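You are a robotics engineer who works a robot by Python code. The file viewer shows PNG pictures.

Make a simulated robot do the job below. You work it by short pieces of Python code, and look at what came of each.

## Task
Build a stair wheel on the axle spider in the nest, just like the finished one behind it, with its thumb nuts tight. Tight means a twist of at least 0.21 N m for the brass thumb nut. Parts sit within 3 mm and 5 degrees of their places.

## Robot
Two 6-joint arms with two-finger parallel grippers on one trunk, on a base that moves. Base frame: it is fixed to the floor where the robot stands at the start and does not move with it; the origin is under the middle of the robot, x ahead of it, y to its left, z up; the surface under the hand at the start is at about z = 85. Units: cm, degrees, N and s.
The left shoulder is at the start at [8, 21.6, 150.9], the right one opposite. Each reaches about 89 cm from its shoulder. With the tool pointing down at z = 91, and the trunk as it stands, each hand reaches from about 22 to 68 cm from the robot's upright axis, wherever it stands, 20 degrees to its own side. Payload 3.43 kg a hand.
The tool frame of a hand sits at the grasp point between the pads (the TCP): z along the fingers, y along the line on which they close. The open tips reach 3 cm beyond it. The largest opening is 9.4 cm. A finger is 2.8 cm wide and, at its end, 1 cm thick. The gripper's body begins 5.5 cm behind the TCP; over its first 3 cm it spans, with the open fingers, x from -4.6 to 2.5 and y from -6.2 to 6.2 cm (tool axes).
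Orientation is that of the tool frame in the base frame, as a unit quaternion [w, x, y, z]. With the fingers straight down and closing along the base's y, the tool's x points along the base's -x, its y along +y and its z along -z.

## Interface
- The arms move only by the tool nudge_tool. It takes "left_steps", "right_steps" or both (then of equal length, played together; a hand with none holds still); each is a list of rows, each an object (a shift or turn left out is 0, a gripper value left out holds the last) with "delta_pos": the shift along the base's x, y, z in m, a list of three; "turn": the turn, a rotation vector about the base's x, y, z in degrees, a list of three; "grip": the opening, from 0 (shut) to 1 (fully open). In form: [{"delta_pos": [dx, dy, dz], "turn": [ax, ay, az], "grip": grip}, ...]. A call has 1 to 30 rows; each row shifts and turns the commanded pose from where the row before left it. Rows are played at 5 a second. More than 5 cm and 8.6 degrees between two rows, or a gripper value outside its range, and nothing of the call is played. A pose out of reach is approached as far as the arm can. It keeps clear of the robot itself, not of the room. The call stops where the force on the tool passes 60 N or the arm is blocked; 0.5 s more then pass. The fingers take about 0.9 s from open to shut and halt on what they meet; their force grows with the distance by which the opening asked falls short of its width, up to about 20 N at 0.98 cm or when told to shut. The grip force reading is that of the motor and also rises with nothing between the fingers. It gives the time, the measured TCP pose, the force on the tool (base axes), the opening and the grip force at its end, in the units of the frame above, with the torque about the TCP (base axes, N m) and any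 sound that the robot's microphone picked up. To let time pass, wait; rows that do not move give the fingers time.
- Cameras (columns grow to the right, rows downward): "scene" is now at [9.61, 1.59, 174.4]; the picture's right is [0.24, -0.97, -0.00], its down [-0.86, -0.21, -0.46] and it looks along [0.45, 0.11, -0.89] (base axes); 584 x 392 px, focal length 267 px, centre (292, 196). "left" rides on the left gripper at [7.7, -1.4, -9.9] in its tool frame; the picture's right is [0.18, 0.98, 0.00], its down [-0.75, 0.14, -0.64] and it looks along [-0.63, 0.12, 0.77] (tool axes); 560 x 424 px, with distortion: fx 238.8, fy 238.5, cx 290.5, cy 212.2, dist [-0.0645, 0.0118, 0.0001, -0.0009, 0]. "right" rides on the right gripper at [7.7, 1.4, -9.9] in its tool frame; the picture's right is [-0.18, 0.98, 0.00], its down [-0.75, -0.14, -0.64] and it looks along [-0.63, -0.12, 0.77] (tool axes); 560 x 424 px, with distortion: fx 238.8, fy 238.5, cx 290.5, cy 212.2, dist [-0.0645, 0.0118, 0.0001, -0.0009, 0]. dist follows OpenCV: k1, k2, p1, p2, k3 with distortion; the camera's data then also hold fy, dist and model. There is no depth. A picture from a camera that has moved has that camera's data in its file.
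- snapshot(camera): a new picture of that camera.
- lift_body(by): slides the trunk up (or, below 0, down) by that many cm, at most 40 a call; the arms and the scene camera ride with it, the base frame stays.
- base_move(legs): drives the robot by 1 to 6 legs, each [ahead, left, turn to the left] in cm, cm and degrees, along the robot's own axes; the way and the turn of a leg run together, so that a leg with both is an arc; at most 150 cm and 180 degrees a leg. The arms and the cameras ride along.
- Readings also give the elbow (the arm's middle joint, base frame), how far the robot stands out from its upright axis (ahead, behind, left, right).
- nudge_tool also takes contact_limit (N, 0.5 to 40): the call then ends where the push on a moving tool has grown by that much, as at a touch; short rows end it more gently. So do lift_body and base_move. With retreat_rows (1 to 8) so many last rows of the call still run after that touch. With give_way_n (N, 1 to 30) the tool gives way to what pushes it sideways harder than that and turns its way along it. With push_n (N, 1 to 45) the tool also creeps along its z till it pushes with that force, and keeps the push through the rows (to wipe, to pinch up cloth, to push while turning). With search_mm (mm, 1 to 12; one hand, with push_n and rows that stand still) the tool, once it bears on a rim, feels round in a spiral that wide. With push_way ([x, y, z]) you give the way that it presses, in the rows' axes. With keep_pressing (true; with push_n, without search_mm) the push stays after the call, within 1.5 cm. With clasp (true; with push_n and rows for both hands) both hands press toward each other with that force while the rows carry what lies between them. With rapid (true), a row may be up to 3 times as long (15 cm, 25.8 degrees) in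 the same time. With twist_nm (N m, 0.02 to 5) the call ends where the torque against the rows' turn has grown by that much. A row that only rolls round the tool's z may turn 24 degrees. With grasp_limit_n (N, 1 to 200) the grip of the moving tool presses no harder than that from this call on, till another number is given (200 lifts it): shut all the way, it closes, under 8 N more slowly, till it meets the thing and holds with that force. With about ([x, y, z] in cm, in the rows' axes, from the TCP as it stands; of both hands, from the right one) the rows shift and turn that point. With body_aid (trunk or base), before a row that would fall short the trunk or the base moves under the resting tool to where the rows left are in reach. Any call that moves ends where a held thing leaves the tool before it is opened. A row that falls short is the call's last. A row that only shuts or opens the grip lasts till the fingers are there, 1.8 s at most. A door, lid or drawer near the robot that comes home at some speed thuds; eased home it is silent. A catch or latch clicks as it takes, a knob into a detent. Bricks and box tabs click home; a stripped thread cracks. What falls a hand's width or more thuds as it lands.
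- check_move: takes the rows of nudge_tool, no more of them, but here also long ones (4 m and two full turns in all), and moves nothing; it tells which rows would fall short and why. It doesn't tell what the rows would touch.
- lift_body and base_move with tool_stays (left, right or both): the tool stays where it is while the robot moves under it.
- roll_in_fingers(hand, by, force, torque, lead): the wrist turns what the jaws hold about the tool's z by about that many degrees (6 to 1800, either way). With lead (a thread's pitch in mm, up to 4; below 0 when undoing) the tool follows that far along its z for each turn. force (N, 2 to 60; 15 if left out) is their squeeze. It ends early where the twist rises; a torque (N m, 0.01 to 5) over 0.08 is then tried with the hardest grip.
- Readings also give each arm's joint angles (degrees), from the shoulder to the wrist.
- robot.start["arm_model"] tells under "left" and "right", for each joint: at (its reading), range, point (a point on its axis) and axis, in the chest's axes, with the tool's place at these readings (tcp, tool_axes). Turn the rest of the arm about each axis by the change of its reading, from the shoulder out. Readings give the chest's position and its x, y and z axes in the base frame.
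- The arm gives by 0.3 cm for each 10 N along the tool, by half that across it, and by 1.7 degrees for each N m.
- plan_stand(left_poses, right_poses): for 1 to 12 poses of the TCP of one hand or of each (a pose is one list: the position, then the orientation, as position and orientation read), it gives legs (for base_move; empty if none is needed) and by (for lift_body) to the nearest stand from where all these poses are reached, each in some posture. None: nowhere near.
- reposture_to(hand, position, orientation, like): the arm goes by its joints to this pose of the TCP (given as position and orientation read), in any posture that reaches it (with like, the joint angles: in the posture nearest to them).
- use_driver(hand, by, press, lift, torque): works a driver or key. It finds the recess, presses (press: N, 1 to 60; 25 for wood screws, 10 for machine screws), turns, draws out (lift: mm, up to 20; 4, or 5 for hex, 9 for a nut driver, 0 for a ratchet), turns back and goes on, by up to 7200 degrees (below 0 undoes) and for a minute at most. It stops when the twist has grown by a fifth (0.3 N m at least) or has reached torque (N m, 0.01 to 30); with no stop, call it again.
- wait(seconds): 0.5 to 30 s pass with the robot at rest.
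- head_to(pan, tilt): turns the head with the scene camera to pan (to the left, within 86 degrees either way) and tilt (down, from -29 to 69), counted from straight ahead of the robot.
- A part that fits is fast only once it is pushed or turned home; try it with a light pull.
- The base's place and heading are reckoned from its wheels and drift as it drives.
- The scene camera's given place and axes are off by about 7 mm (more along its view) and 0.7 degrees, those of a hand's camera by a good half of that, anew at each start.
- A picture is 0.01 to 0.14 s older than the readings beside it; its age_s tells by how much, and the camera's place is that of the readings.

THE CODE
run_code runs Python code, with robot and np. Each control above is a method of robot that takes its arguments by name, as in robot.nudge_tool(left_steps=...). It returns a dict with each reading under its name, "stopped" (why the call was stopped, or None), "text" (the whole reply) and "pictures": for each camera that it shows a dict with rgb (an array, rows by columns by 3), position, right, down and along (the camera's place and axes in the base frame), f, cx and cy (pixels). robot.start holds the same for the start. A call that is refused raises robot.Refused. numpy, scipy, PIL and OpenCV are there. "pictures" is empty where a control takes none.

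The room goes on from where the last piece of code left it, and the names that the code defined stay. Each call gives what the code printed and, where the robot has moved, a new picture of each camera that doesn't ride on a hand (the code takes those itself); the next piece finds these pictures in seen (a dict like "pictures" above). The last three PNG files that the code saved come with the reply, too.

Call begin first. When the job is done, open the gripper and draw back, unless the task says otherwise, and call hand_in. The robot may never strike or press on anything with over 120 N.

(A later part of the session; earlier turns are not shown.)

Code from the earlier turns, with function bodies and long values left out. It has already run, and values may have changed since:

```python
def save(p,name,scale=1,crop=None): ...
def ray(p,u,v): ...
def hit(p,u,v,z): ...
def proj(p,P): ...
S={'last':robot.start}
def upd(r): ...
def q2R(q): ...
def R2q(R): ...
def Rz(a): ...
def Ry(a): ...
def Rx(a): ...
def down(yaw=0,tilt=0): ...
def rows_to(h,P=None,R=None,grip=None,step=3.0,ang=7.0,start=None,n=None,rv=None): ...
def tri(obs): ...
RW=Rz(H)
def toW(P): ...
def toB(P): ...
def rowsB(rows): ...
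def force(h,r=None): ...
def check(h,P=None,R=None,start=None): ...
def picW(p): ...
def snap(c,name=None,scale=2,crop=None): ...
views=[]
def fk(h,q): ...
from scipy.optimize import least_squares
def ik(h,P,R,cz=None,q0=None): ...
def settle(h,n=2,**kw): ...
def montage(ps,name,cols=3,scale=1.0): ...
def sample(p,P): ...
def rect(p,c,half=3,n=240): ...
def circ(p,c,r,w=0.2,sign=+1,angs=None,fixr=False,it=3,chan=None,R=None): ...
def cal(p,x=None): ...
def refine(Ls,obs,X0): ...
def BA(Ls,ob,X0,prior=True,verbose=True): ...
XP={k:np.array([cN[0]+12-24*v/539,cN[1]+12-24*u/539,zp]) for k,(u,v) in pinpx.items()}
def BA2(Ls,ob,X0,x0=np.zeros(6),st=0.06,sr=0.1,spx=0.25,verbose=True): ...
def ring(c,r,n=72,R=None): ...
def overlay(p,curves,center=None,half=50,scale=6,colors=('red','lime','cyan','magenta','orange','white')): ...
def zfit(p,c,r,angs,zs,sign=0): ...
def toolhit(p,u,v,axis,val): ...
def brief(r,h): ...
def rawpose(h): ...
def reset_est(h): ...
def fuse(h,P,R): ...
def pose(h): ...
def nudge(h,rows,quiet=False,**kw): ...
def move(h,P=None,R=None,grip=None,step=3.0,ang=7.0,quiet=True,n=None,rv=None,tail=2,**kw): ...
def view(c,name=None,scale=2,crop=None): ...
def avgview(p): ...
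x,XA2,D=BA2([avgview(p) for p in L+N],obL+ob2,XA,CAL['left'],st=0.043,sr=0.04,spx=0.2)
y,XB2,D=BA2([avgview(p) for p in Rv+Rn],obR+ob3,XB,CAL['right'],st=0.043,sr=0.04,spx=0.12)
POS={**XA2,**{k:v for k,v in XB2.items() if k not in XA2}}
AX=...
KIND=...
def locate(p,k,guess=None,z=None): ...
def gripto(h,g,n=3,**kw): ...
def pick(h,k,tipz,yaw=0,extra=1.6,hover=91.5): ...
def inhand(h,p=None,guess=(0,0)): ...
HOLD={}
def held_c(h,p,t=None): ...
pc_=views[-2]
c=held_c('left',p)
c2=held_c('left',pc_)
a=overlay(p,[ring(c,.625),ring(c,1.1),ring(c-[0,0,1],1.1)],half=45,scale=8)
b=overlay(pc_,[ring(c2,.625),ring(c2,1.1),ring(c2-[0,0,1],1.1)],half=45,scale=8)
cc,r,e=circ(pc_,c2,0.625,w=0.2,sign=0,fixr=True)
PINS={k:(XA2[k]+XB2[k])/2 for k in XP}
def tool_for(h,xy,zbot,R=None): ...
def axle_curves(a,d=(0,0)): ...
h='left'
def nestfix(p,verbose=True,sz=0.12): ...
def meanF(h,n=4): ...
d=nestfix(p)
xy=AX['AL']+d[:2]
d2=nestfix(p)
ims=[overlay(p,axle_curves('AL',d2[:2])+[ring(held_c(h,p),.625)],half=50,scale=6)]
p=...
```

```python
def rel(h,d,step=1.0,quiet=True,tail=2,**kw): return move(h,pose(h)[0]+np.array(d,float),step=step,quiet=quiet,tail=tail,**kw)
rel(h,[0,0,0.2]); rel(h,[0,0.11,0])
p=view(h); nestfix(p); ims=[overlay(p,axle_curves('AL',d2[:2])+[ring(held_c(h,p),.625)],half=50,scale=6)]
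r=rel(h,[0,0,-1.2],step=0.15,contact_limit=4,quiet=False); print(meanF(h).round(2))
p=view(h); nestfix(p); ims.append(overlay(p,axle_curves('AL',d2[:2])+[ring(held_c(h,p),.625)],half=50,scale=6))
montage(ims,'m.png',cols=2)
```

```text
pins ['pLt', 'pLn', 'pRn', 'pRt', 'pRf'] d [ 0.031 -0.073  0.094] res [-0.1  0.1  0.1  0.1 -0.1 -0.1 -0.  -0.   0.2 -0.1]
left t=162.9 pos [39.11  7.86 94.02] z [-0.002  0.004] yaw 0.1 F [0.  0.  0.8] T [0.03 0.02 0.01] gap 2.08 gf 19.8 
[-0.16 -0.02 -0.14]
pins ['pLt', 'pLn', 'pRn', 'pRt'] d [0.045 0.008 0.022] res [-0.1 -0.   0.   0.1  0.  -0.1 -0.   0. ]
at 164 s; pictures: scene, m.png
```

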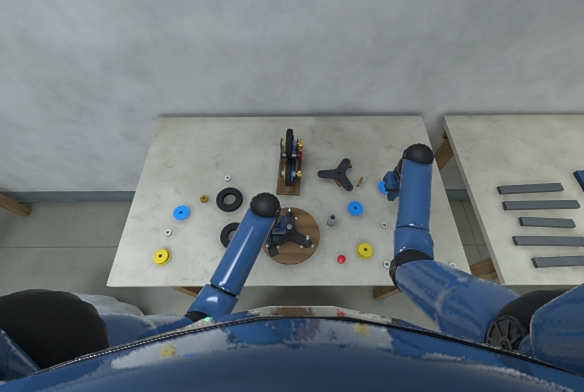

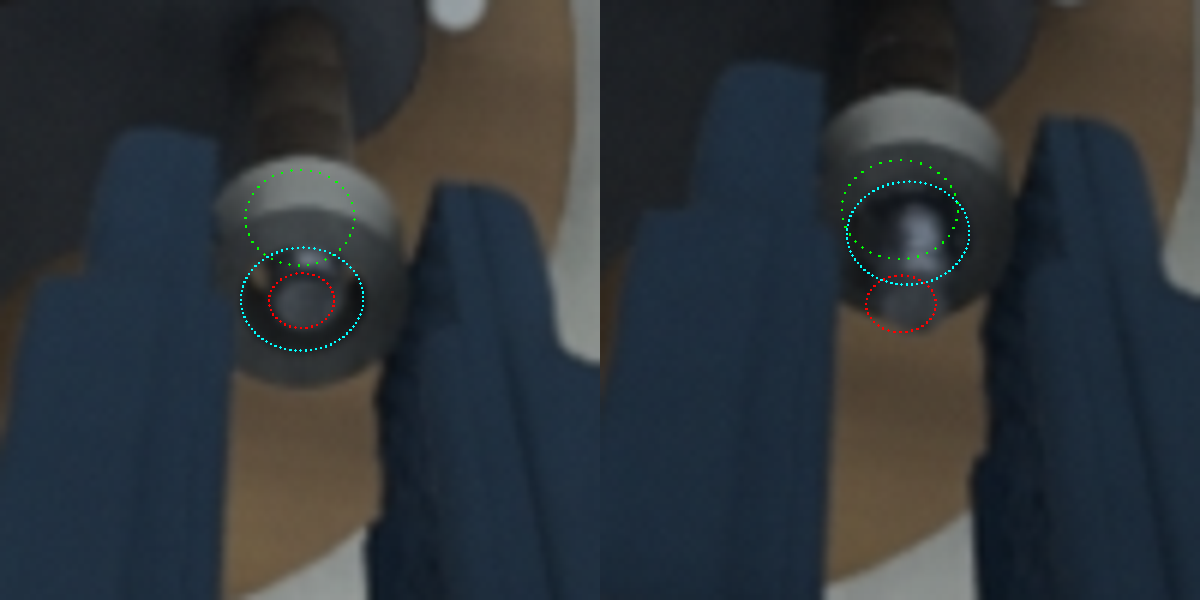

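```python
P=pose(h)[0]
r=move(h,[P[0],P[1],90.0],step=0.5,contact_limit=4,quiet=False); print(meanF(h).round(2))
p=view(h); nestfix(p); ims=[overlay(p,[ring(held_c(h,p),.625)],half=50,scale=6)]
gripto(h,(2.2+0.8)/9.4)
r=move(h,[P[0],P[1],98.5],step=2)
p=view(h); d=nestfix(p); a=AX['AL']+d[:2]
ims.append(overlay(p,[ring([a[0],a[1],87.5+d[2]],1.1),ring([a[0],a[1],86.5+d[2]],1.1)],half=50,scale=6))
montage(ims,'m.png',cols=2)
```

```text
left t=166.3 pos [39.06  7.7  90.05] z [-0.002  0.004] yaw 0.1 F [ 0.4 -0.5 -0.4] T [ 0.    0.02 -0.03] gap 2.08 gf 19.8 
[-0.18 -0.5   0.19]
pins ['pRn', 'pRt', 'pRf'] d [ 0.017 -0.073 -0.024] res [ 0.   0.  -0.1  0.   0.  -0. ]
pins ['pLt', 'pLn', 'pRn', 'pRt', 'pRf'] d [ 0.025 -0.029  0.07 ] res [-0.1  0.2 -0.   0.3  0.1 -0.2 -0.1 -0.1  0.  -0.1]
at 170 s; pictures: scene, m.png
```

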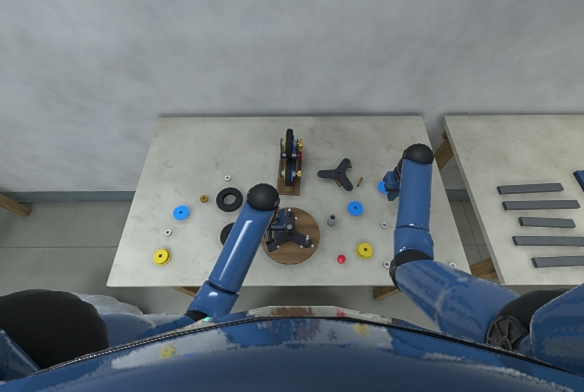

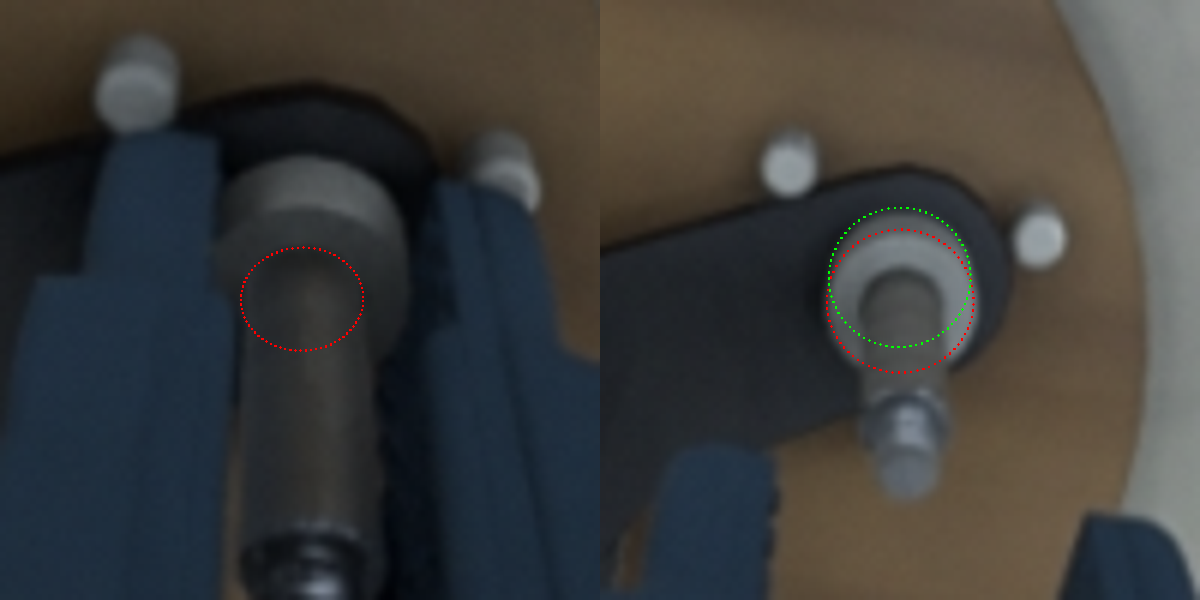

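```python
def inhand(h,p=None):
    p=p or view(h); Hh=HOLD[h]; K=KIND[Hh['k'][:2]]; g=p['tp']+p['tR']@np.array([0,0,Hh['top']])
    if Hh['k'][:2]=='sp': c,r,e=circ(p,g,0.625,w=0.2,sign=0,fixr=True)
    else: c,r,e=locate(p,Hh['k'],g,g[2])
    t=p['tR'].T@(c-p['tp']); print('in hand',t.round(3),round(r,3),round(e,3)); Hh['t']=t
    return p,c
FIX=[nestfix]
def align(h,a,zb,R,fix=None,tol=0.03,n=2):
    d=np.zeros(3)
    for i in range(n):
        p=view(h); d_=(fix or nestfix)(p)
        if d_ is None: print('no fix'); return p,None
        d=d_; T=tool_for(h,AX[a]+d[:2],zb,R); err=(T-pose(h)[0])[:2]; print('  err',err.round(3))
        if np.linalg.norm(err)<tol: break
        assert np.linalg.norm(err)<0.5
        rel(h,[err[0],err[1],0],tail=3)
    return p,d
def zbot(h): P,R=pose(h); return (P+R@np.array([HOLD[h]['t'][0],HOLD[h]['t'][1],HOLD[h]['bot']]))[2]
def approach(h,a,yaw,zc=95.0):
    R=down(yaw); T=tool_for(h,AX[a],zc,R); P=pose(h)[0]
    if P[2]<T[2]-0.2: move(h,[P[0],P[1],T[2]])
    move(h,T,R); move(h,tool_for(h,AX[a],93.6,R),R,tail=3)
    return R
def thread_on(h,a,yaw,zend,fix=None,lim=4):
    R=approach(h,a,yaw); ims=[]
    def shot(p,d): 
        d=np.zeros(3) if d is None else d
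        ims.append(overlay(p,axle_curves(a,d[:2])+[ring(held_c(h,p),.625)],half=50,scale=5)); montage(ims[-6:],'m.png')
    p,d=align(h,a,93.6,R,fix,n=1); shot(p,d)
    r=rel(h,[0,0,92.2-zbot(h)],step=0.25,contact_limit=3,tail=3)
    if r['stopped']: shot(view(h),None); return False
    for attempt in range(3):
        p,d=align(h,a,92.2,R,fix); shot(p,d)
        r=rel(h,[0,0,91.0-zbot(h)],step=0.15,contact_limit=lim)
        if not r['stopped']: break
        print('stopped at',zbot(h)); shot(view(h),None)
        rel(h,[0,0,0.3],tail=3)
    else: return False
    print('on; F',meanF(h).round(2))
    if zend<90.9:
        r=rel(h,[0,0,zend-zbot(h)],step=0.4,contact_limit=6); print('zbot',round(zbot(h),2),'F',meanF(h).round(2))
    shot(view(h),None)
    return True
def release(h,extra=0.8,up=98.5):
    gripto(h,min(1,(S['last'][h+'_finger_gap']+0.12+extra)/9.4)); P=pose(h)[0]
    move(h,[P[0],P[1],up],step=2); return view(h)
move(h,[43,40,98.5])
p=pick('left','sp6',85.3); p,c=inhand(h,p)
ok=thread_on(h,'AF',0,86.7); print(ok)
```

```text
found [43.15 45.07 86.  ] 0.632 0.006
low [43.09 45.12 86.  ] 0.639 0.005 tool [43.17 45.   88.25]
left t=178.2 pos [43.15 45.21 88.32] z [ 0.004 -0.003] yaw 0.0 F [-0.5 -0.5 -0.2] T [-0.05 -0.02  0.01] gap 2.1 gf 20.1 
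in hand [ 0.005 -0.     2.31 ] 0.625 0.035
pins ['pFl', 'pFr', 'pLf'] d [-0.011  0.02   0.046] res [-0.1 -0.   0.  -0.1  0.1  0.1]
  err [0.075 0.053]
pins ['pFl', 'pFr', 'pLf'] d [-0.076 -0.029  0.07 ] res [-0.1  0.   0.1 -0.2  0.   0.1]
  err [-0.093 -0.015]
pins ['pFl', 'pFr', 'pLf'] d [-0.039 -0.052  0.037] res [ 0.   0.   0.  -0.1 -0.   0. ]
  err [0.031 0.002]
on; F [ 0.48  0.13 -0.1 ]
zbot 86.66 F [ 0.07  0.19 -0.06]
True
at 196 s; pictures: scene, m.png
```

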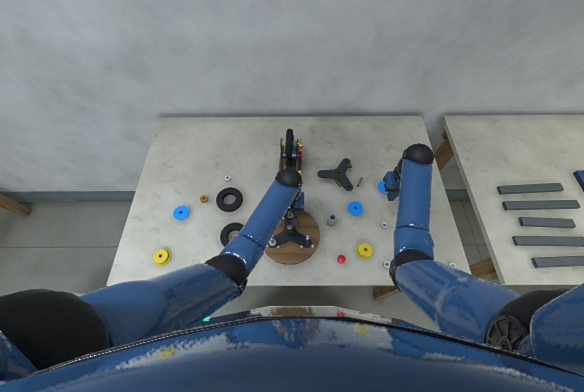

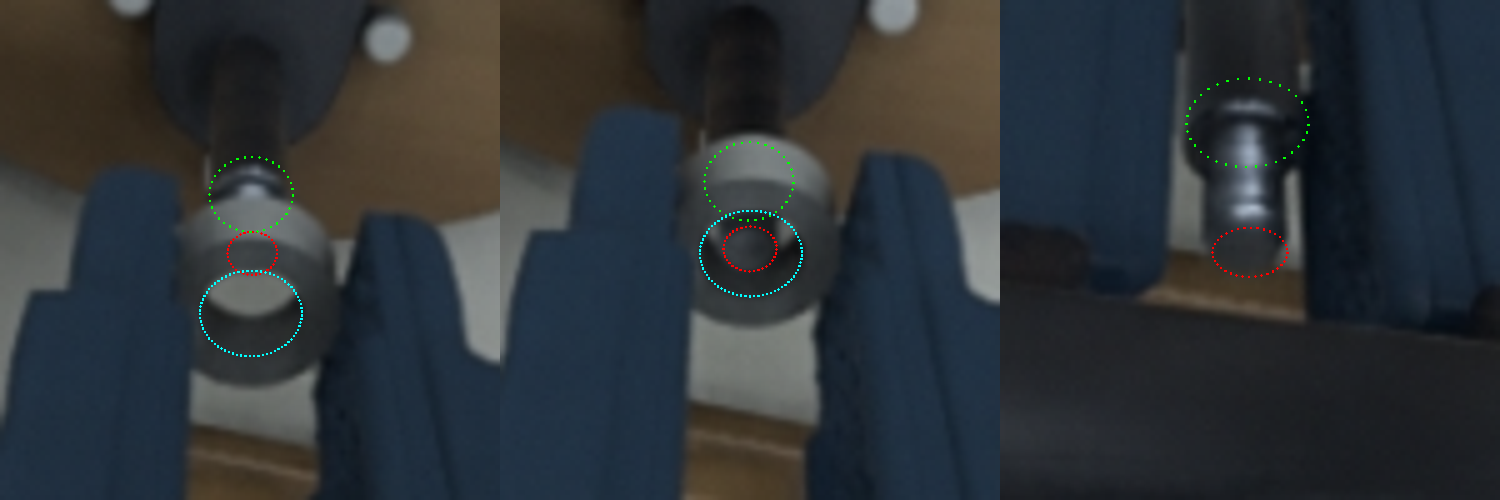

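```python
p=release('left'); save(p,'l.png',2)
move('left',[38,38,98.5])
h='right'
p=pick(h,'sp1',85.3); p,c=inhand(h,p)
ok=thread_on(h,'AR',0,86.7); print(ok)
```

```text
found [ 45.82 -31.91  86.  ] 0.612 0.006
low [ 45.67 -31.88  86.  ] 0.613 0.006 tool [ 45.79 -31.9   88.2 ]
right t=207.4 pos [ 45.73 -31.83  88.36] z [0.004 0.   ] yaw 0.4 F [ 0.1 -0.5 -0.6] T [-0.03 -0.04  0.  ] gap 2.09 gf 20.4 
in hand [-0.041  0.05   2.339] 0.625 0.046
pins ['pLf', 'pLt', 'pLn', 'pRn', 'pRt'] d [ 0.002 -0.037  0.006] res [-0.1 -0.1  0.  -0.1  0.1  0.1 -0.   0.1  0.   0.1]
  err [-0.034 -0.166]
pins ['pLf', 'pLt', 'pLn', 'pRn', 'pRt'] d [ 0.057 -0.044  0.002] res [-0.  -0.1 -0.   0.   0.1  0.1 -0.  -0.1 -0.  -0. ]
  err [0.042 0.   ]
pins ['pLf', 'pLt', 'pLn', 'pRn', 'pRt'] d [-0.008  0.002  0.026] res [-0.1 -0.  -0.   0.   0.1 -0.  -0.  -0.   0.   0. ]
  err [-0.087 -0.005]
on; F [ 0.16  0.35 -0.01]
zbot 86.73 F [0.33 0.03 0.08]
True
at 224 s; pictures: scene, l.png, m.png
```

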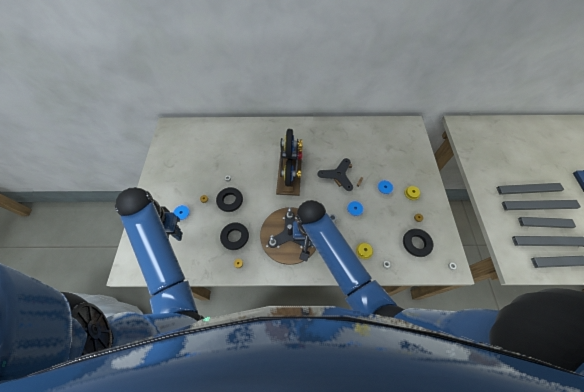

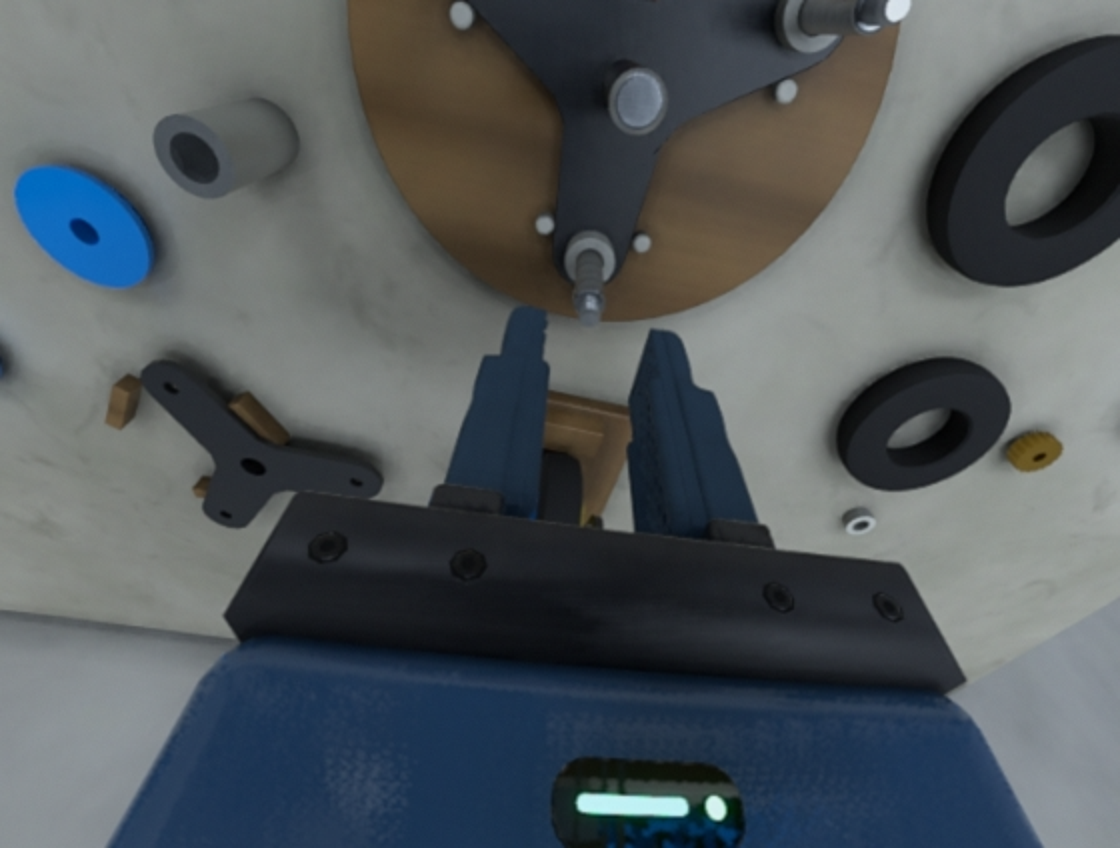

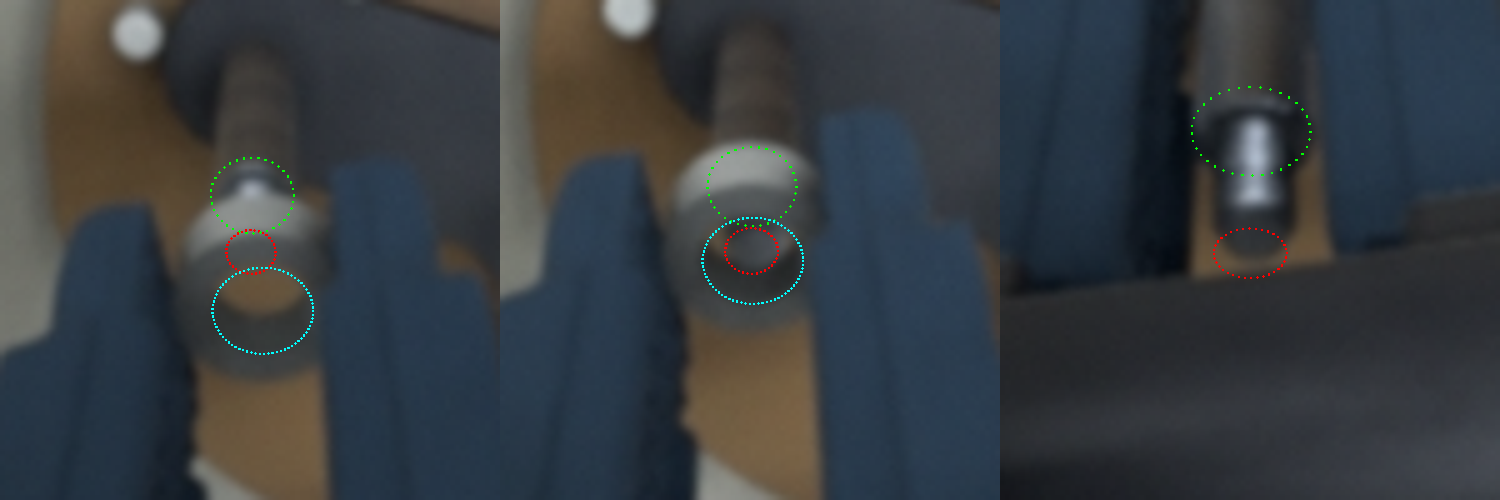

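```python
p=release('right')
move(h,[47,-13.5,97],down(0),grip=0.55,tail=3); s1=view(h)
move(h,[52,-10,97],down(0),tail=3); s2=view(h)
move(h,[43,-16,97],down(0),tail=3); s3=view(h)
g=np.array([46.7,-13.0,90.2])
montage([overlay(q,[ring(g,1.35),ring(g-[0,0,5.2],1.35)],half=70,scale=4) for q in (s1,s2,s3)],'m.png')
print([proj(q,g).round(0) for q in (s1,s2,s3)])
```

```text
[array([[295., 145.]]), array([[228.,  82.]]), array([[332., 180.]])]
at 231 s; pictures: scene, m.png
```

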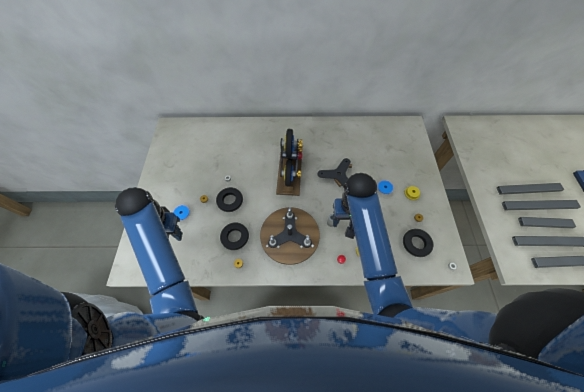

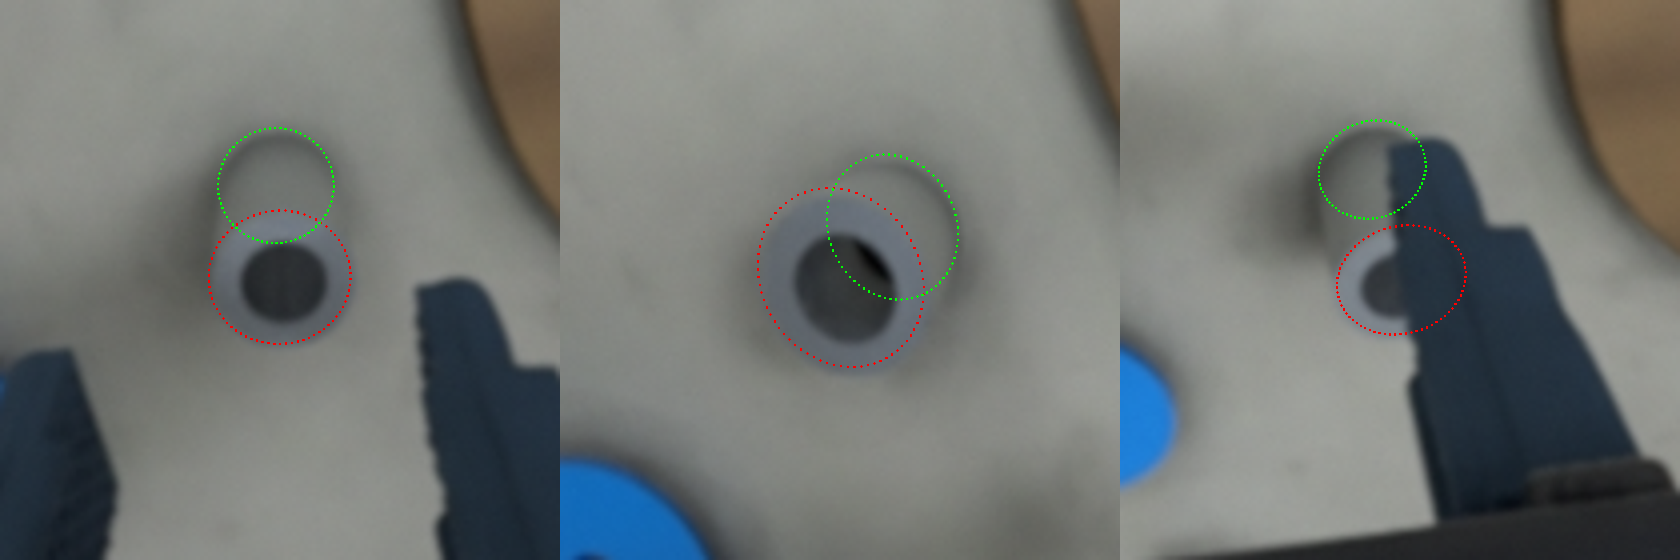

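```python
o=[]
for q in (s1,s2):
    c,r,e=circ(q,g,0.83,w=0.35,it=4); print(c,r,e); o.append((q,*proj(q,c)[0]))
X,e=tri(o); print(X,e)
KIND['sl']=dict(top=90.2,hole=0.83,w=2.7,ch=None); POS['sleeve']=np.array([c[0],c[1],90.2])
p=pick(h,'sleeve',87.8,hover=95,extra=2.0); p,c=inhand(h,p)
R=approach(h,'C',0)
p,d=align(h,'C',93.6,R,n=3)
cb=p['tp']+p['tR']@np.array([*HOLD[h]['t'][:2],HOLD[h]['bot']])
overlay(p,axle_curves('C',d[:2])+[ring(held_c(h,p),.83),ring(cb,1.3)],half=70,scale=7).save('l.png')
```

```text
[ 46.77327522 -12.93676802  90.2       ] 0.8152062458951411 0.006555890730561886
[ 46.8361896  -12.98182043  90.2       ] 0.8237927539950557 0.007542908112949585
[ 46.82511418 -12.96870281  90.13607946] [0.03, 0.03]
found [ 46.86 -12.87  90.2 ] 0.811 0.006
low [ 46.77 -12.92  90.2 ] 0.817 0.004 tool [ 46.89 -12.83  90.85]
right t=237.0 pos [ 46.72 -13.06  90.79] z [0.002 0.   ] yaw 0.0 F [-0.7 -0.2  0.9] T [ 0.01  0.   -0.01] gap 2.71 gf 20.0 
in hand [-0.075  0.05   0.613] 0.821 0.008
pins ['pLf', 'pLt', 'pLn', 'pRn', 'pRt', 'pRf'] d [ 0.095 -0.018  0.005] res [ 0.1 -0.3 -0.  -0.2 -0.1  0.  -0.   0.2  0.1  0.3 -0.1 -0. ]
  err [0.105 0.017]
pins ['pLf', 'pLt', 'pLn', 'pRn', 'pRt', 'pRf'] d [ 0.069  0.025 -0.032] res [ 0.1 -0.4 -0.2 -0.3 -0.  -0.1 -0.   0.1 -0.   0.3  0.1  0.4]
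  err [-0.013  0.015]
at 242 s; pictures: scene, l.png
```

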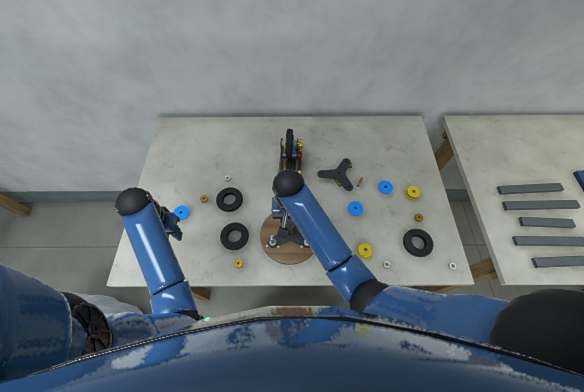

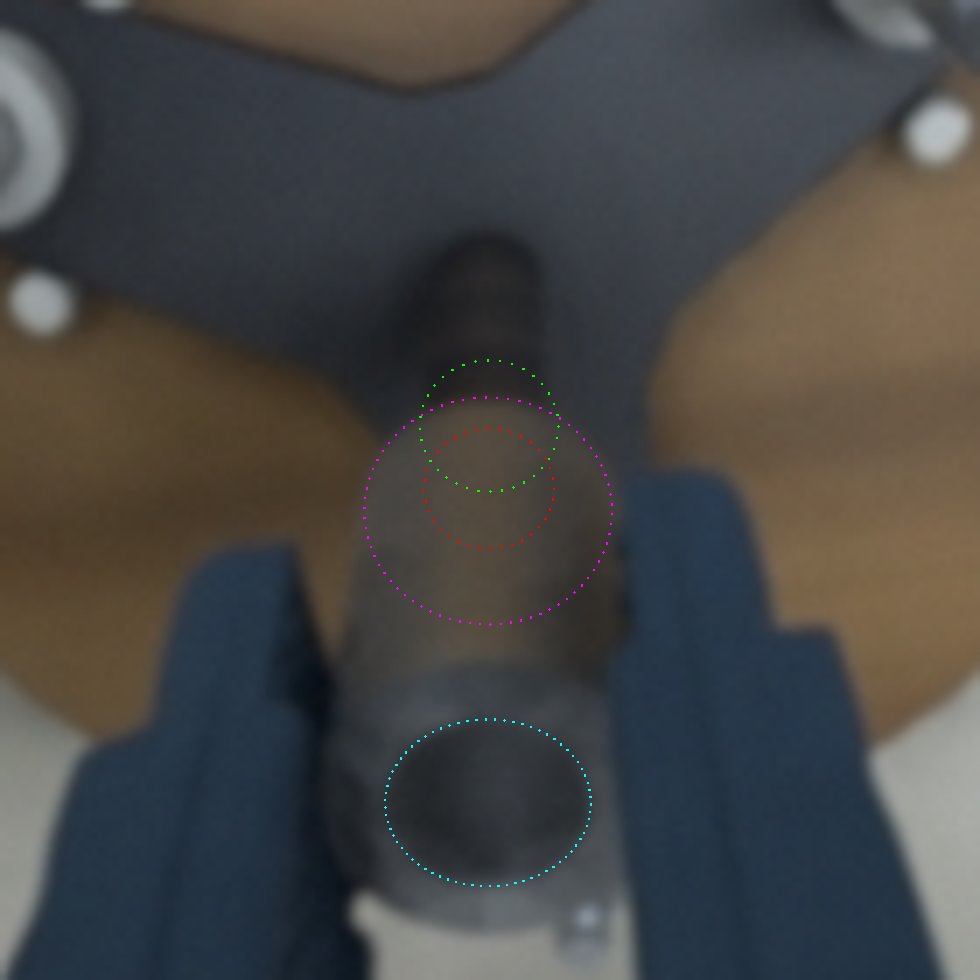

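```python
r=rel(h,[0,0,-1.4],step=0.15,contact_limit=4,quiet=False); print(zbot(h),meanF(h).round(2))
if not r['stopped']:
    r=rel(h,[0,0,86.2-zbot(h)],step=0.3,contact_limit=5,quiet=False); print(zbot(h),meanF(h).round(2))
p=view(h); nestfix(p); save(p,'l.png',2)
```

```text
right t=244.6 pos [42.25  1.71 98.18] z [0. 0.] yaw 0.0 F [-2.4  0.3 -0.6] T [-0.01  0.07  0.03] gap 2.71 gf 20.0 
92.28139400933202 [-1.13  0.24 -1.01]
right t=250.3 pos [42.31  1.66 92.53] z [0.002 0.   ] yaw 0.0 F [-0.2 -0.7  0.6] T [-0.01  0.01 -0.01] gap 2.71 gf 19.7 STOP:stopped in row 22 (right hand): the force on the tool changed by as much as was asked; the
86.71739444484875 [-0.29 -0.41  0.88]
pins ['pLf', 'pLt', 'pLn', 'pRn', 'pRt', 'pRf'] d [ 0.016  0.009 -0.009] res [-0.1 -0.3  0.  -0.3 -0.  -0.1 -0.1  0.2  0.1  0.3  0.2  0.1]
at 251 s; pictures: scene, l.png
```

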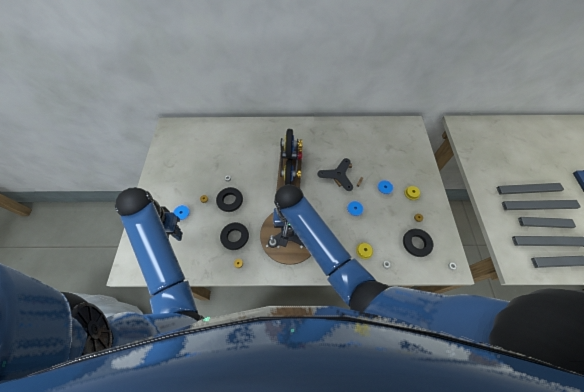

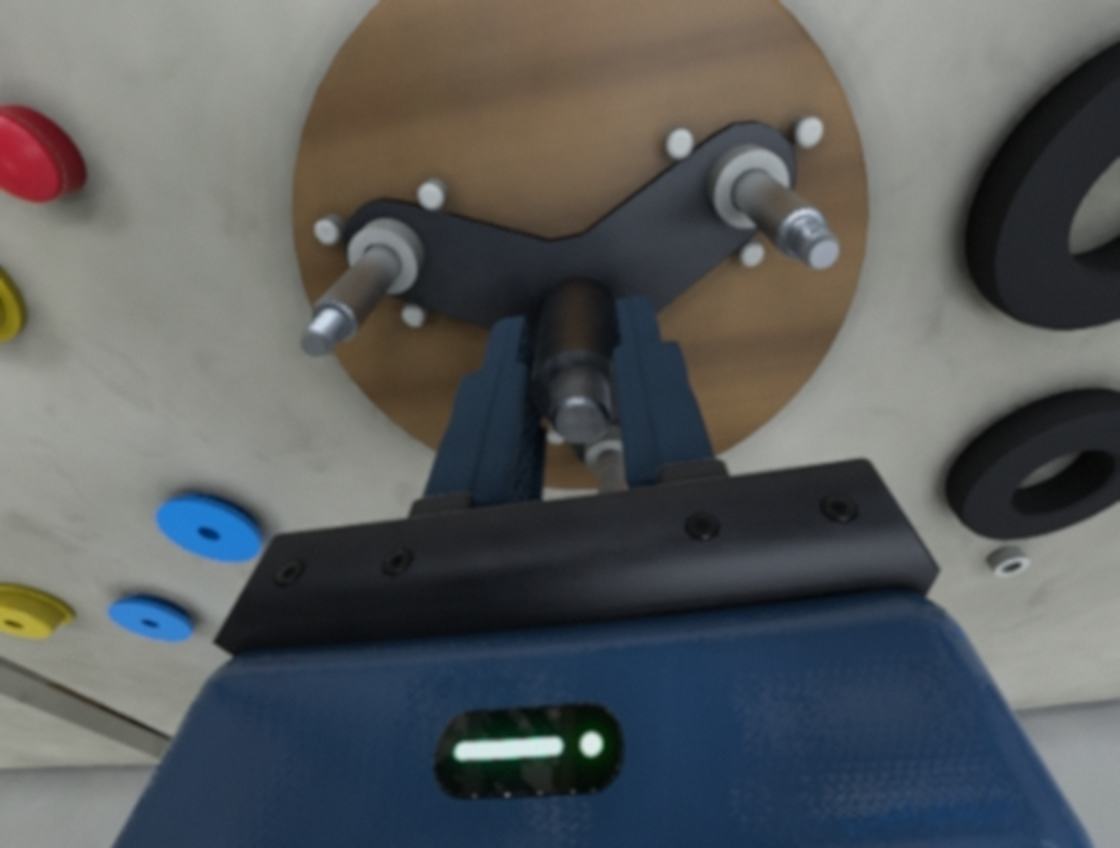

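```python
p=release('right')
move(h,[37,-23,98.5])
p=pick(h,'yel1',85.6,hover=92); p,c=inhand(h,p)
ok=thread_on(h,'AR',0,87.3); print(ok)
save(view(h),'l.png',2)
```

```text
found [ 36.61 -23.84  86.8 ] 0.619 0.005
low [ 36.5  -23.79  86.8 ] 0.627 0.005 tool [ 36.56 -23.77  88.63]
right t=261.3 pos [ 36.48 -23.74  88.63] z [0.002 0.002] yaw 0.0 F [-0.2 -0.1  0.2] T [ 0.   -0.01 -0.03] gap 4.68 gf 20.1 
in hand [-0.012  0.028  1.808] 0.625 0.007
pins ['pLf', 'pLt', 'pLn', 'pRn'] d [ 0.003  0.047 -0.08 ] res [-0.1 -0.   0.  -0.1  0.1 -0.1 -0.   0.2]
  err [0.021 0.031]
pins ['pLf', 'pLt', 'pLn', 'pRn'] d [-0.033  0.018 -0.05 ] res [-0.1 -0.   0.1  0.   0.  -0.  -0.   0. ]
  err [-0.108 -0.015]
pins ['pLf', 'pLt', 'pLn', 'pRn'] d [ 0.065  0.056 -0.071] res [-0.1  0.1  0.  -0.1  0.  -0.1  0.   0.1]
  err [0.064 0.064]
on; F [-0.03 -0.17 -0.72]
right t=276.4 pos [38.93 -4.04 91.22] z [-0.     0.002] yaw 0.0 F [0.2 0.3 1.2] T [-0.02  0.   -0.02] gap 4.68 gf 19.9 STOP:stopped in row 11 (right hand): the force on the tool changed by as much as was asked; the
zbot 87.61 F [-0.17 -0.34  1.3 ]
True
at 277 s; pictures: scene, m.png, l.png
```

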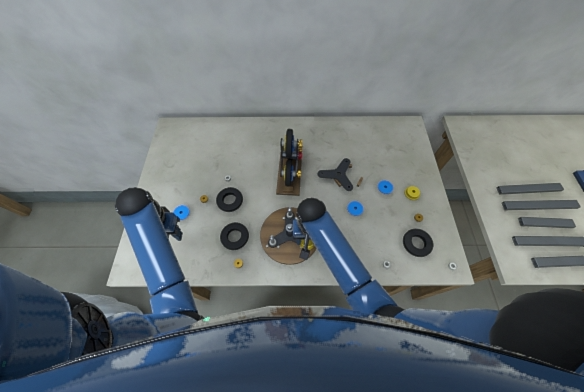

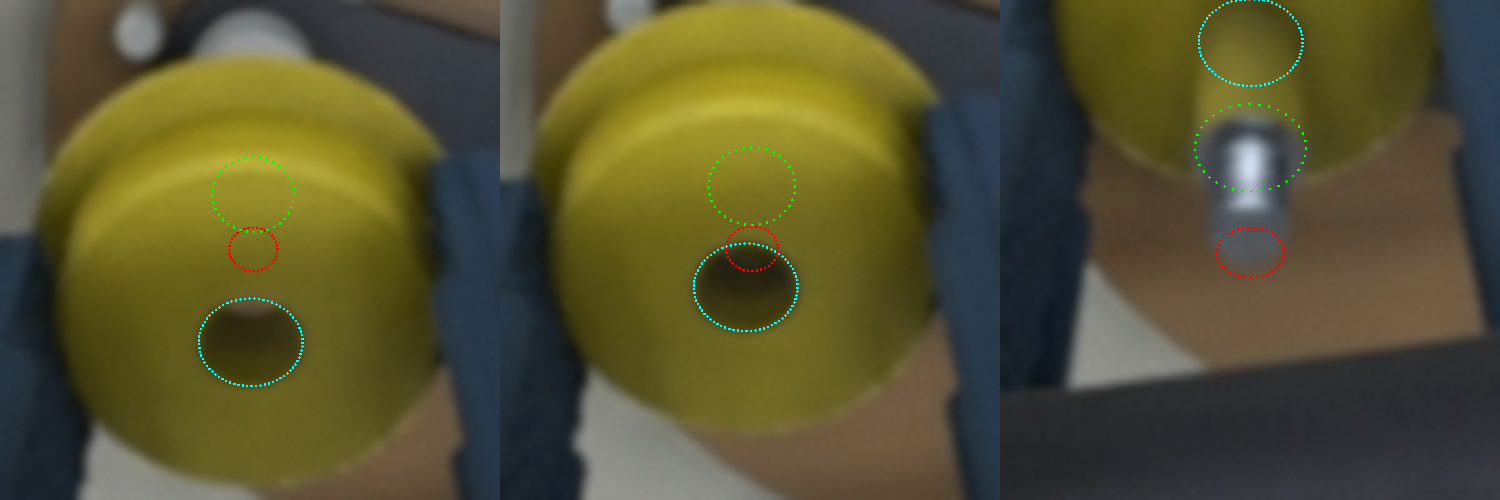

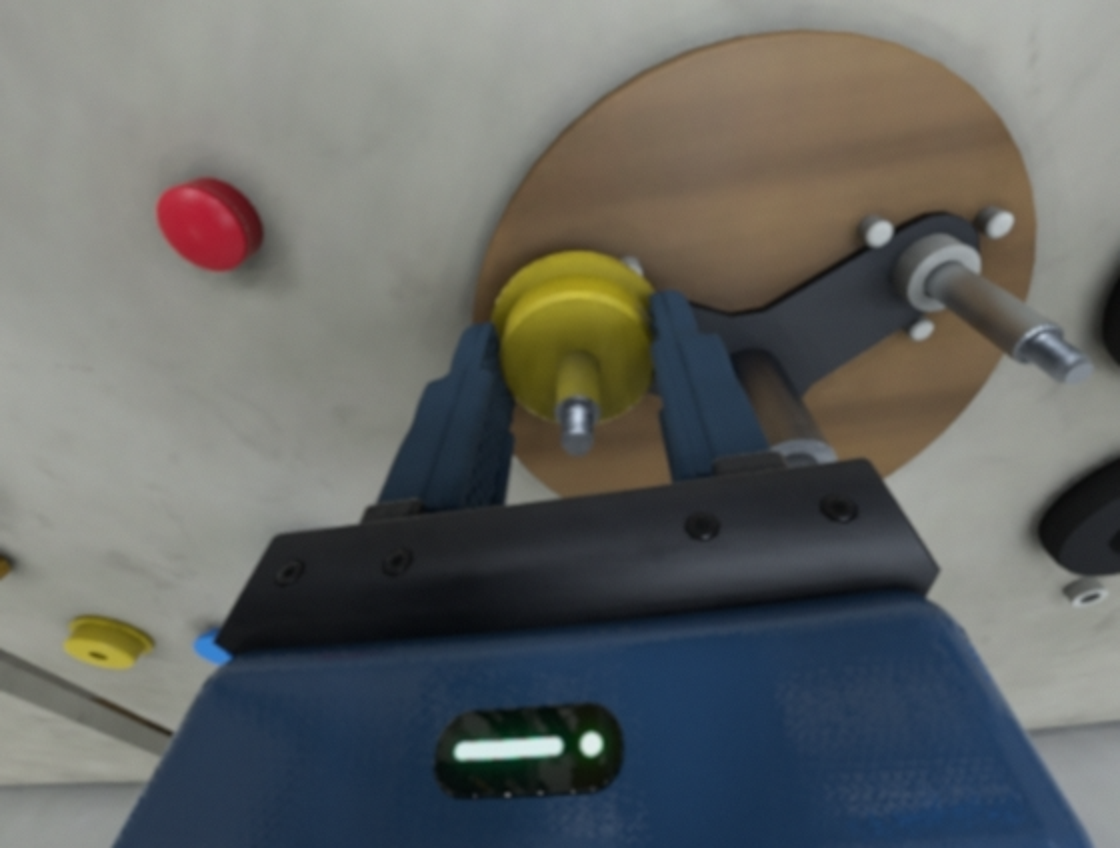

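```python
p=release('right')
def lift(by):
    r=upd(robot.lift_body(by=by)); 
    for hh in ('left','right'): reset_est(hh)
    print('chest',r['chest position'][2],r['stopped'],pose('left')[0].round(1),pose('right')[0].round(1)); return r
for cz in (147,145,143): print(cz,ik('right',[59.05,-44.94,88.5],down(),cz),ik('right',[59.05,-44.94,93],down(),cz),ik('left',[65.9,26.5,88.3],down(),cz),ik('right',[61.4,-34.9,88.5],down(),cz))
move(h,[52,-38,99])
lift(-6)
p=pick(h,'yel2',85.6,hover=92); p,c=inhand(h,p)
move(h,[54,-40,93.5])
lift(6)
```

```text
147 (np.True_, array([ 25.,  43.,   0.,  27.,  -0., -70., -25.]), 0.0) (np.True_, array([ 25.,  37.,   0.,  46.,  -0., -84., -25.]), 0.0) (np.False_, array([  5.,  51.,   0.,  12.,   0., -61.,  -5.]), 0.9) (np.True_, array([ 14.,  38.,   0.,  36.,  -0., -75., -14.]), 0.0)
145 (np.True_, array([ 25.,  40.,   0.,  38.,  -0., -78., -25.]), 0.0) (np.True_, array([ 25.,  37.,   0.,  52.,  -0., -88., -25.]), 0.0) (np.False_, array([  5.,  52.,   0.,  12.,   0., -65.,  -5.]), 0.08) (np.True_, array([ 14.,  36.,   0.,  44.,  -0., -80., -14.]), 0.0)
143 (np.True_, array([ 25.,  38.,   0.,  45.,  -0., -83., -25.]), 0.0) (np.True_, array([ 25.,  36.,   0.,  56.,  -0., -92., -25.]), 0.0) (np.True_, array([  5.,  45.,   0.,  31.,   0., -76.,  -5.]), 0.0) (np.True_, array([ 14.,  35.,   0.,  50.,  -0., -85., -14.]), 0.0)
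chest 144.7 None [37.9 38.  92.7] [ 52.  -37.9  92.8]
found [ 59.1  -44.92  86.8 ] 0.615 0.006
low [ 58.99 -44.95  86.8 ] 0.624 0.004 tool [ 59.1  -44.88  88.6 ]
right t=290.3 pos [ 59.09 -44.95  88.56] z [0. 0.] yaw 0.0 F [-0.5  0.3  0.8] T [ 0.04 -0.01  0.  ] gap 4.62 gf 20.1 
in hand [0.025 0.031 1.767] 0.625 0.007
chest 150.94 None [38.  38.  98.5] [ 54.  -40.   99.4]
at 293 s; pictures: scene
```

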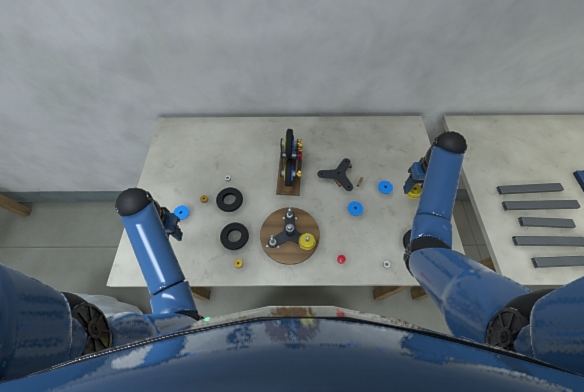

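```python
assert abs(S['last']['right_finger_gap']-4.68)<0.1
ok=thread_on(h,'AF',0,87.3); print(ok)
save(view(h),'l.png',2)
```

```text
pins ['pFl', 'pFr'] d [-0.019 -0.021  0.003] res [-0.  -0.1  0.   0.1]
  err [-0.047 -0.085]
pins ['pFl'] d [-0.028  0.013 -0.001] res [-0.  0.]
  err [-0.025  0.078]
pins ['pFl', 'pFr'] d [ 0.007 -0.008  0.052] res [-0.1 -0.2  0.1  0.2]
  err [ 0.021 -0.05 ]
right t=304.0 pos [49.25  1.98 95.34] z [0. 0.] yaw 0.0 F [-0.2 -0.3  0.1] T [-0.01  0.03 -0.01] gap 4.62 gf 19.8 STOP:stopped in row 5 (right hand): the force on the tool changed by as much as was asked; the 
stopped at 91.77337914146727
pins ['pFl'] d [0.043 0.057 0.003] res [-0. -0.]
  err [0.073 0.025]
pins ['pFl', 'pFr'] d [-0.039  0.007  0.085] res [-0.2 -0.2  0.2  0.2]
  err [-0.07  -0.067]
on; F [ 0.19 -0.23 -0.58]
right t=312.5 pos [49.21  1.93 91.16] z [0. 0.] yaw 0.0 F [ 0.9 -1.2  1. ] T [-0.02  0.    0.04] gap 4.62 gf 19.9 STOP:stopped in row 11 (right hand): the force on the tool changed by as much as was asked; the
zbot 87.59 F [ 0.25 -0.03  1.25]
True
at 313 s; pictures: scene, m.png, l.png
```

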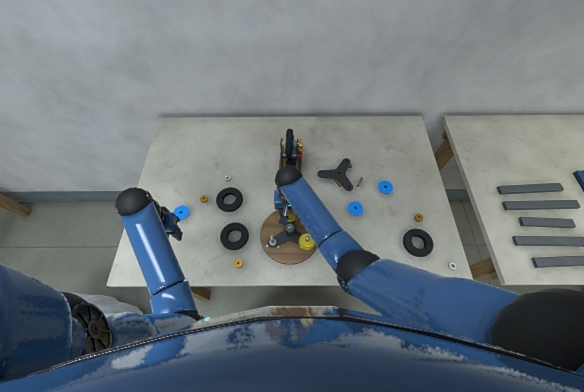

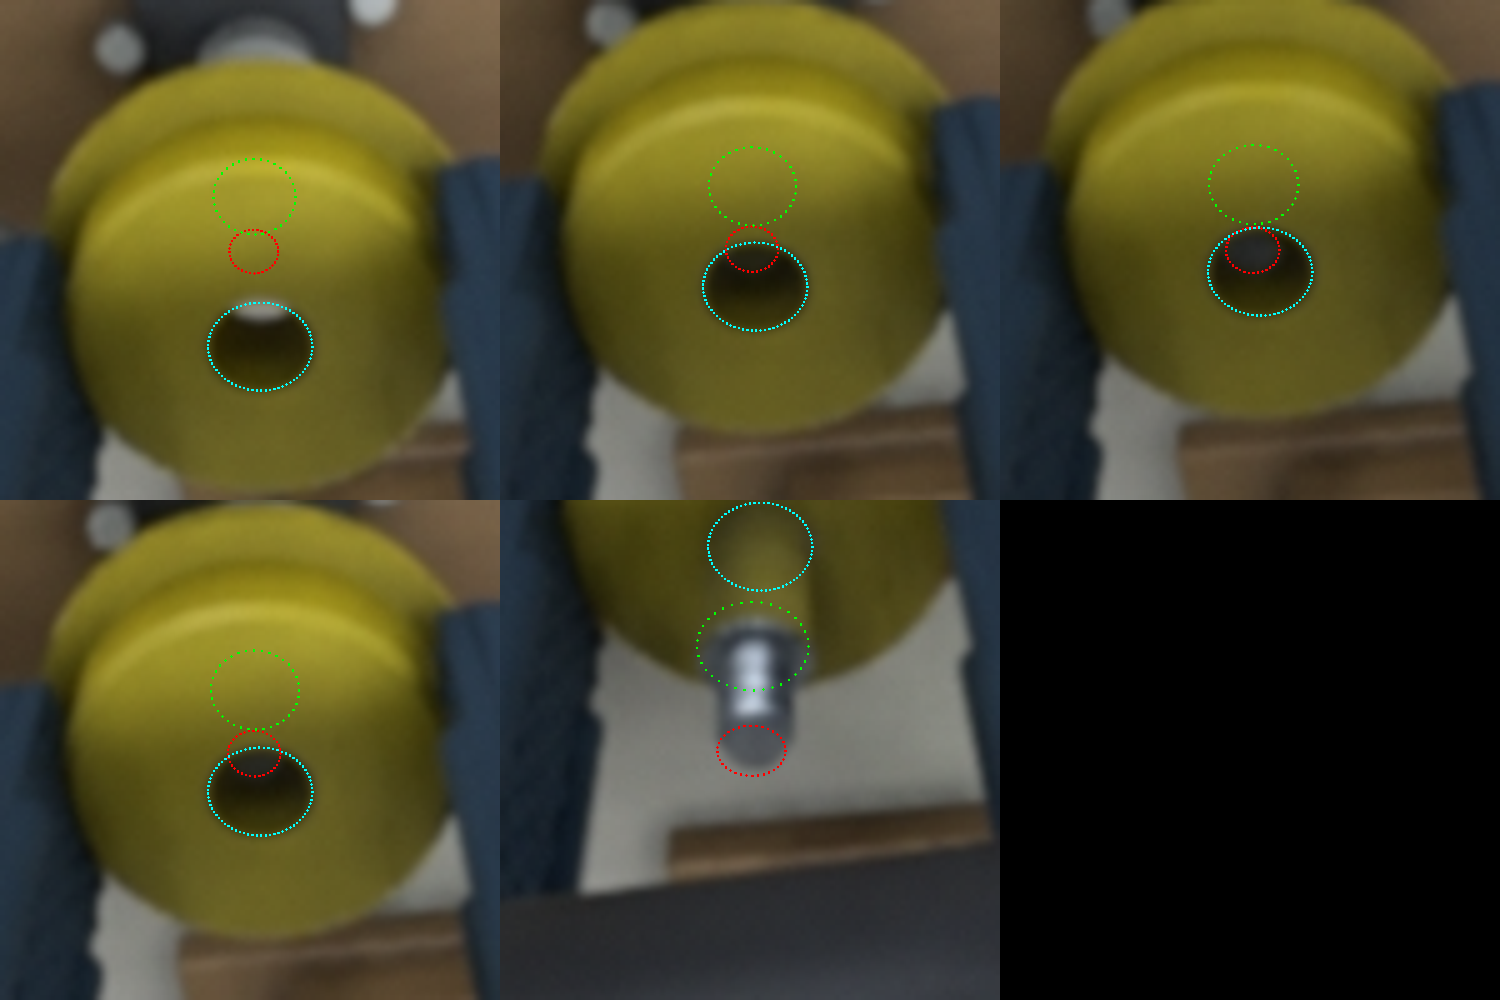

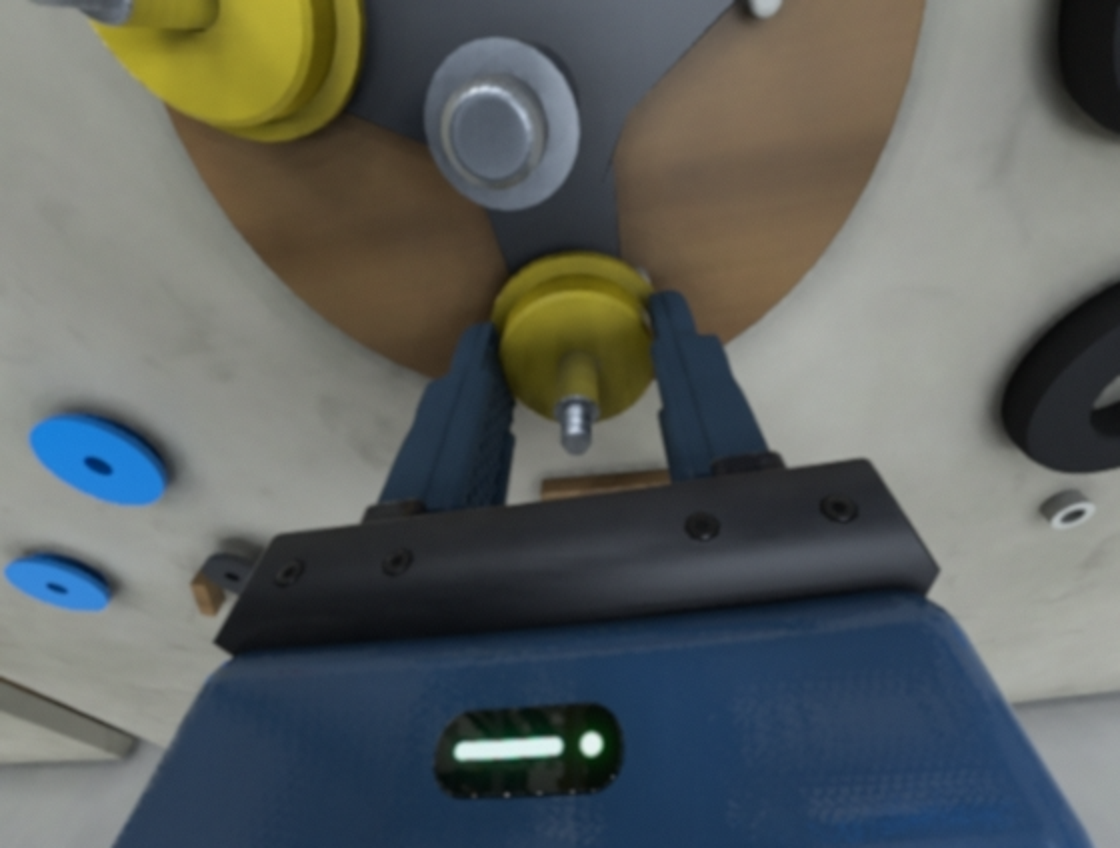

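```python
def align(h,a,zb,R,fix=None,tol=0.035,n=2):
    d=np.zeros(3)
    for i in range(n):
        settle(h,3)
        p=view(h); d_=(fix or nestfix)(p)
        if d_ is None: print('no fix'); return p,None
        d=d_; T=tool_for(h,AX[a]+d[:2],zb,R); err=(T-pose(h)[0])[:2]; print('  err',err.round(3))
        if np.linalg.norm(err)<tol: break
        assert np.linalg.norm(err)<0.5
        rel(h,[0.75*err[0],0.75*err[1],0],tail=2)
    return p,d
p=release('right')
move('right',[42,-38,98.5])
h='left'
p=pick(h,'yel3',85.6,hover=92); p,c=inhand(h,p)
ok=thread_on(h,'AL',0,87.3); print(ok)
save(view(h),'l.png',2)
```

```text
found [34.43 45.32 86.8 ] 0.631 0.006
low [34.5  45.37 86.8 ] 0.643 0.004 tool [34.52 45.37 88.52]
left t=324.6 pos [34.48 45.43 88.62] z [-0.002 -0.   ] yaw 0.0 F [-0.4  0.2  1.2] T [-0.02 -0.01  0.01] gap 4.61 gf 19.8 
in hand [-0.022 -0.001  1.765] 0.641 0.004
pins ['pLt'] d [ 0.016 -0.049 -0.   ] res [ 0. -0.]
  err [ 0.033 -0.039]
pins ['pLt'] d [ 0.013 -0.118 -0.003] res [0. 0.]
  err [ 0.023 -0.025]
on; F [ 1.36 -0.81  0.15]
left t=340.1 pos [38.91  7.74 91.27] z [0. 0.] yaw -0.1 F [-0.8 -0.4  0.6] T [-0.01 -0.02 -0.01] gap 4.61 gf 20.0 STOP:stopped in row 11 (left hand): the force on the tool changed by as much as was asked; the 
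zbot 87.71 F [ 0.01 -0.08  1.07]
True
at 341 s; pictures: scene, m.png, l.png
```

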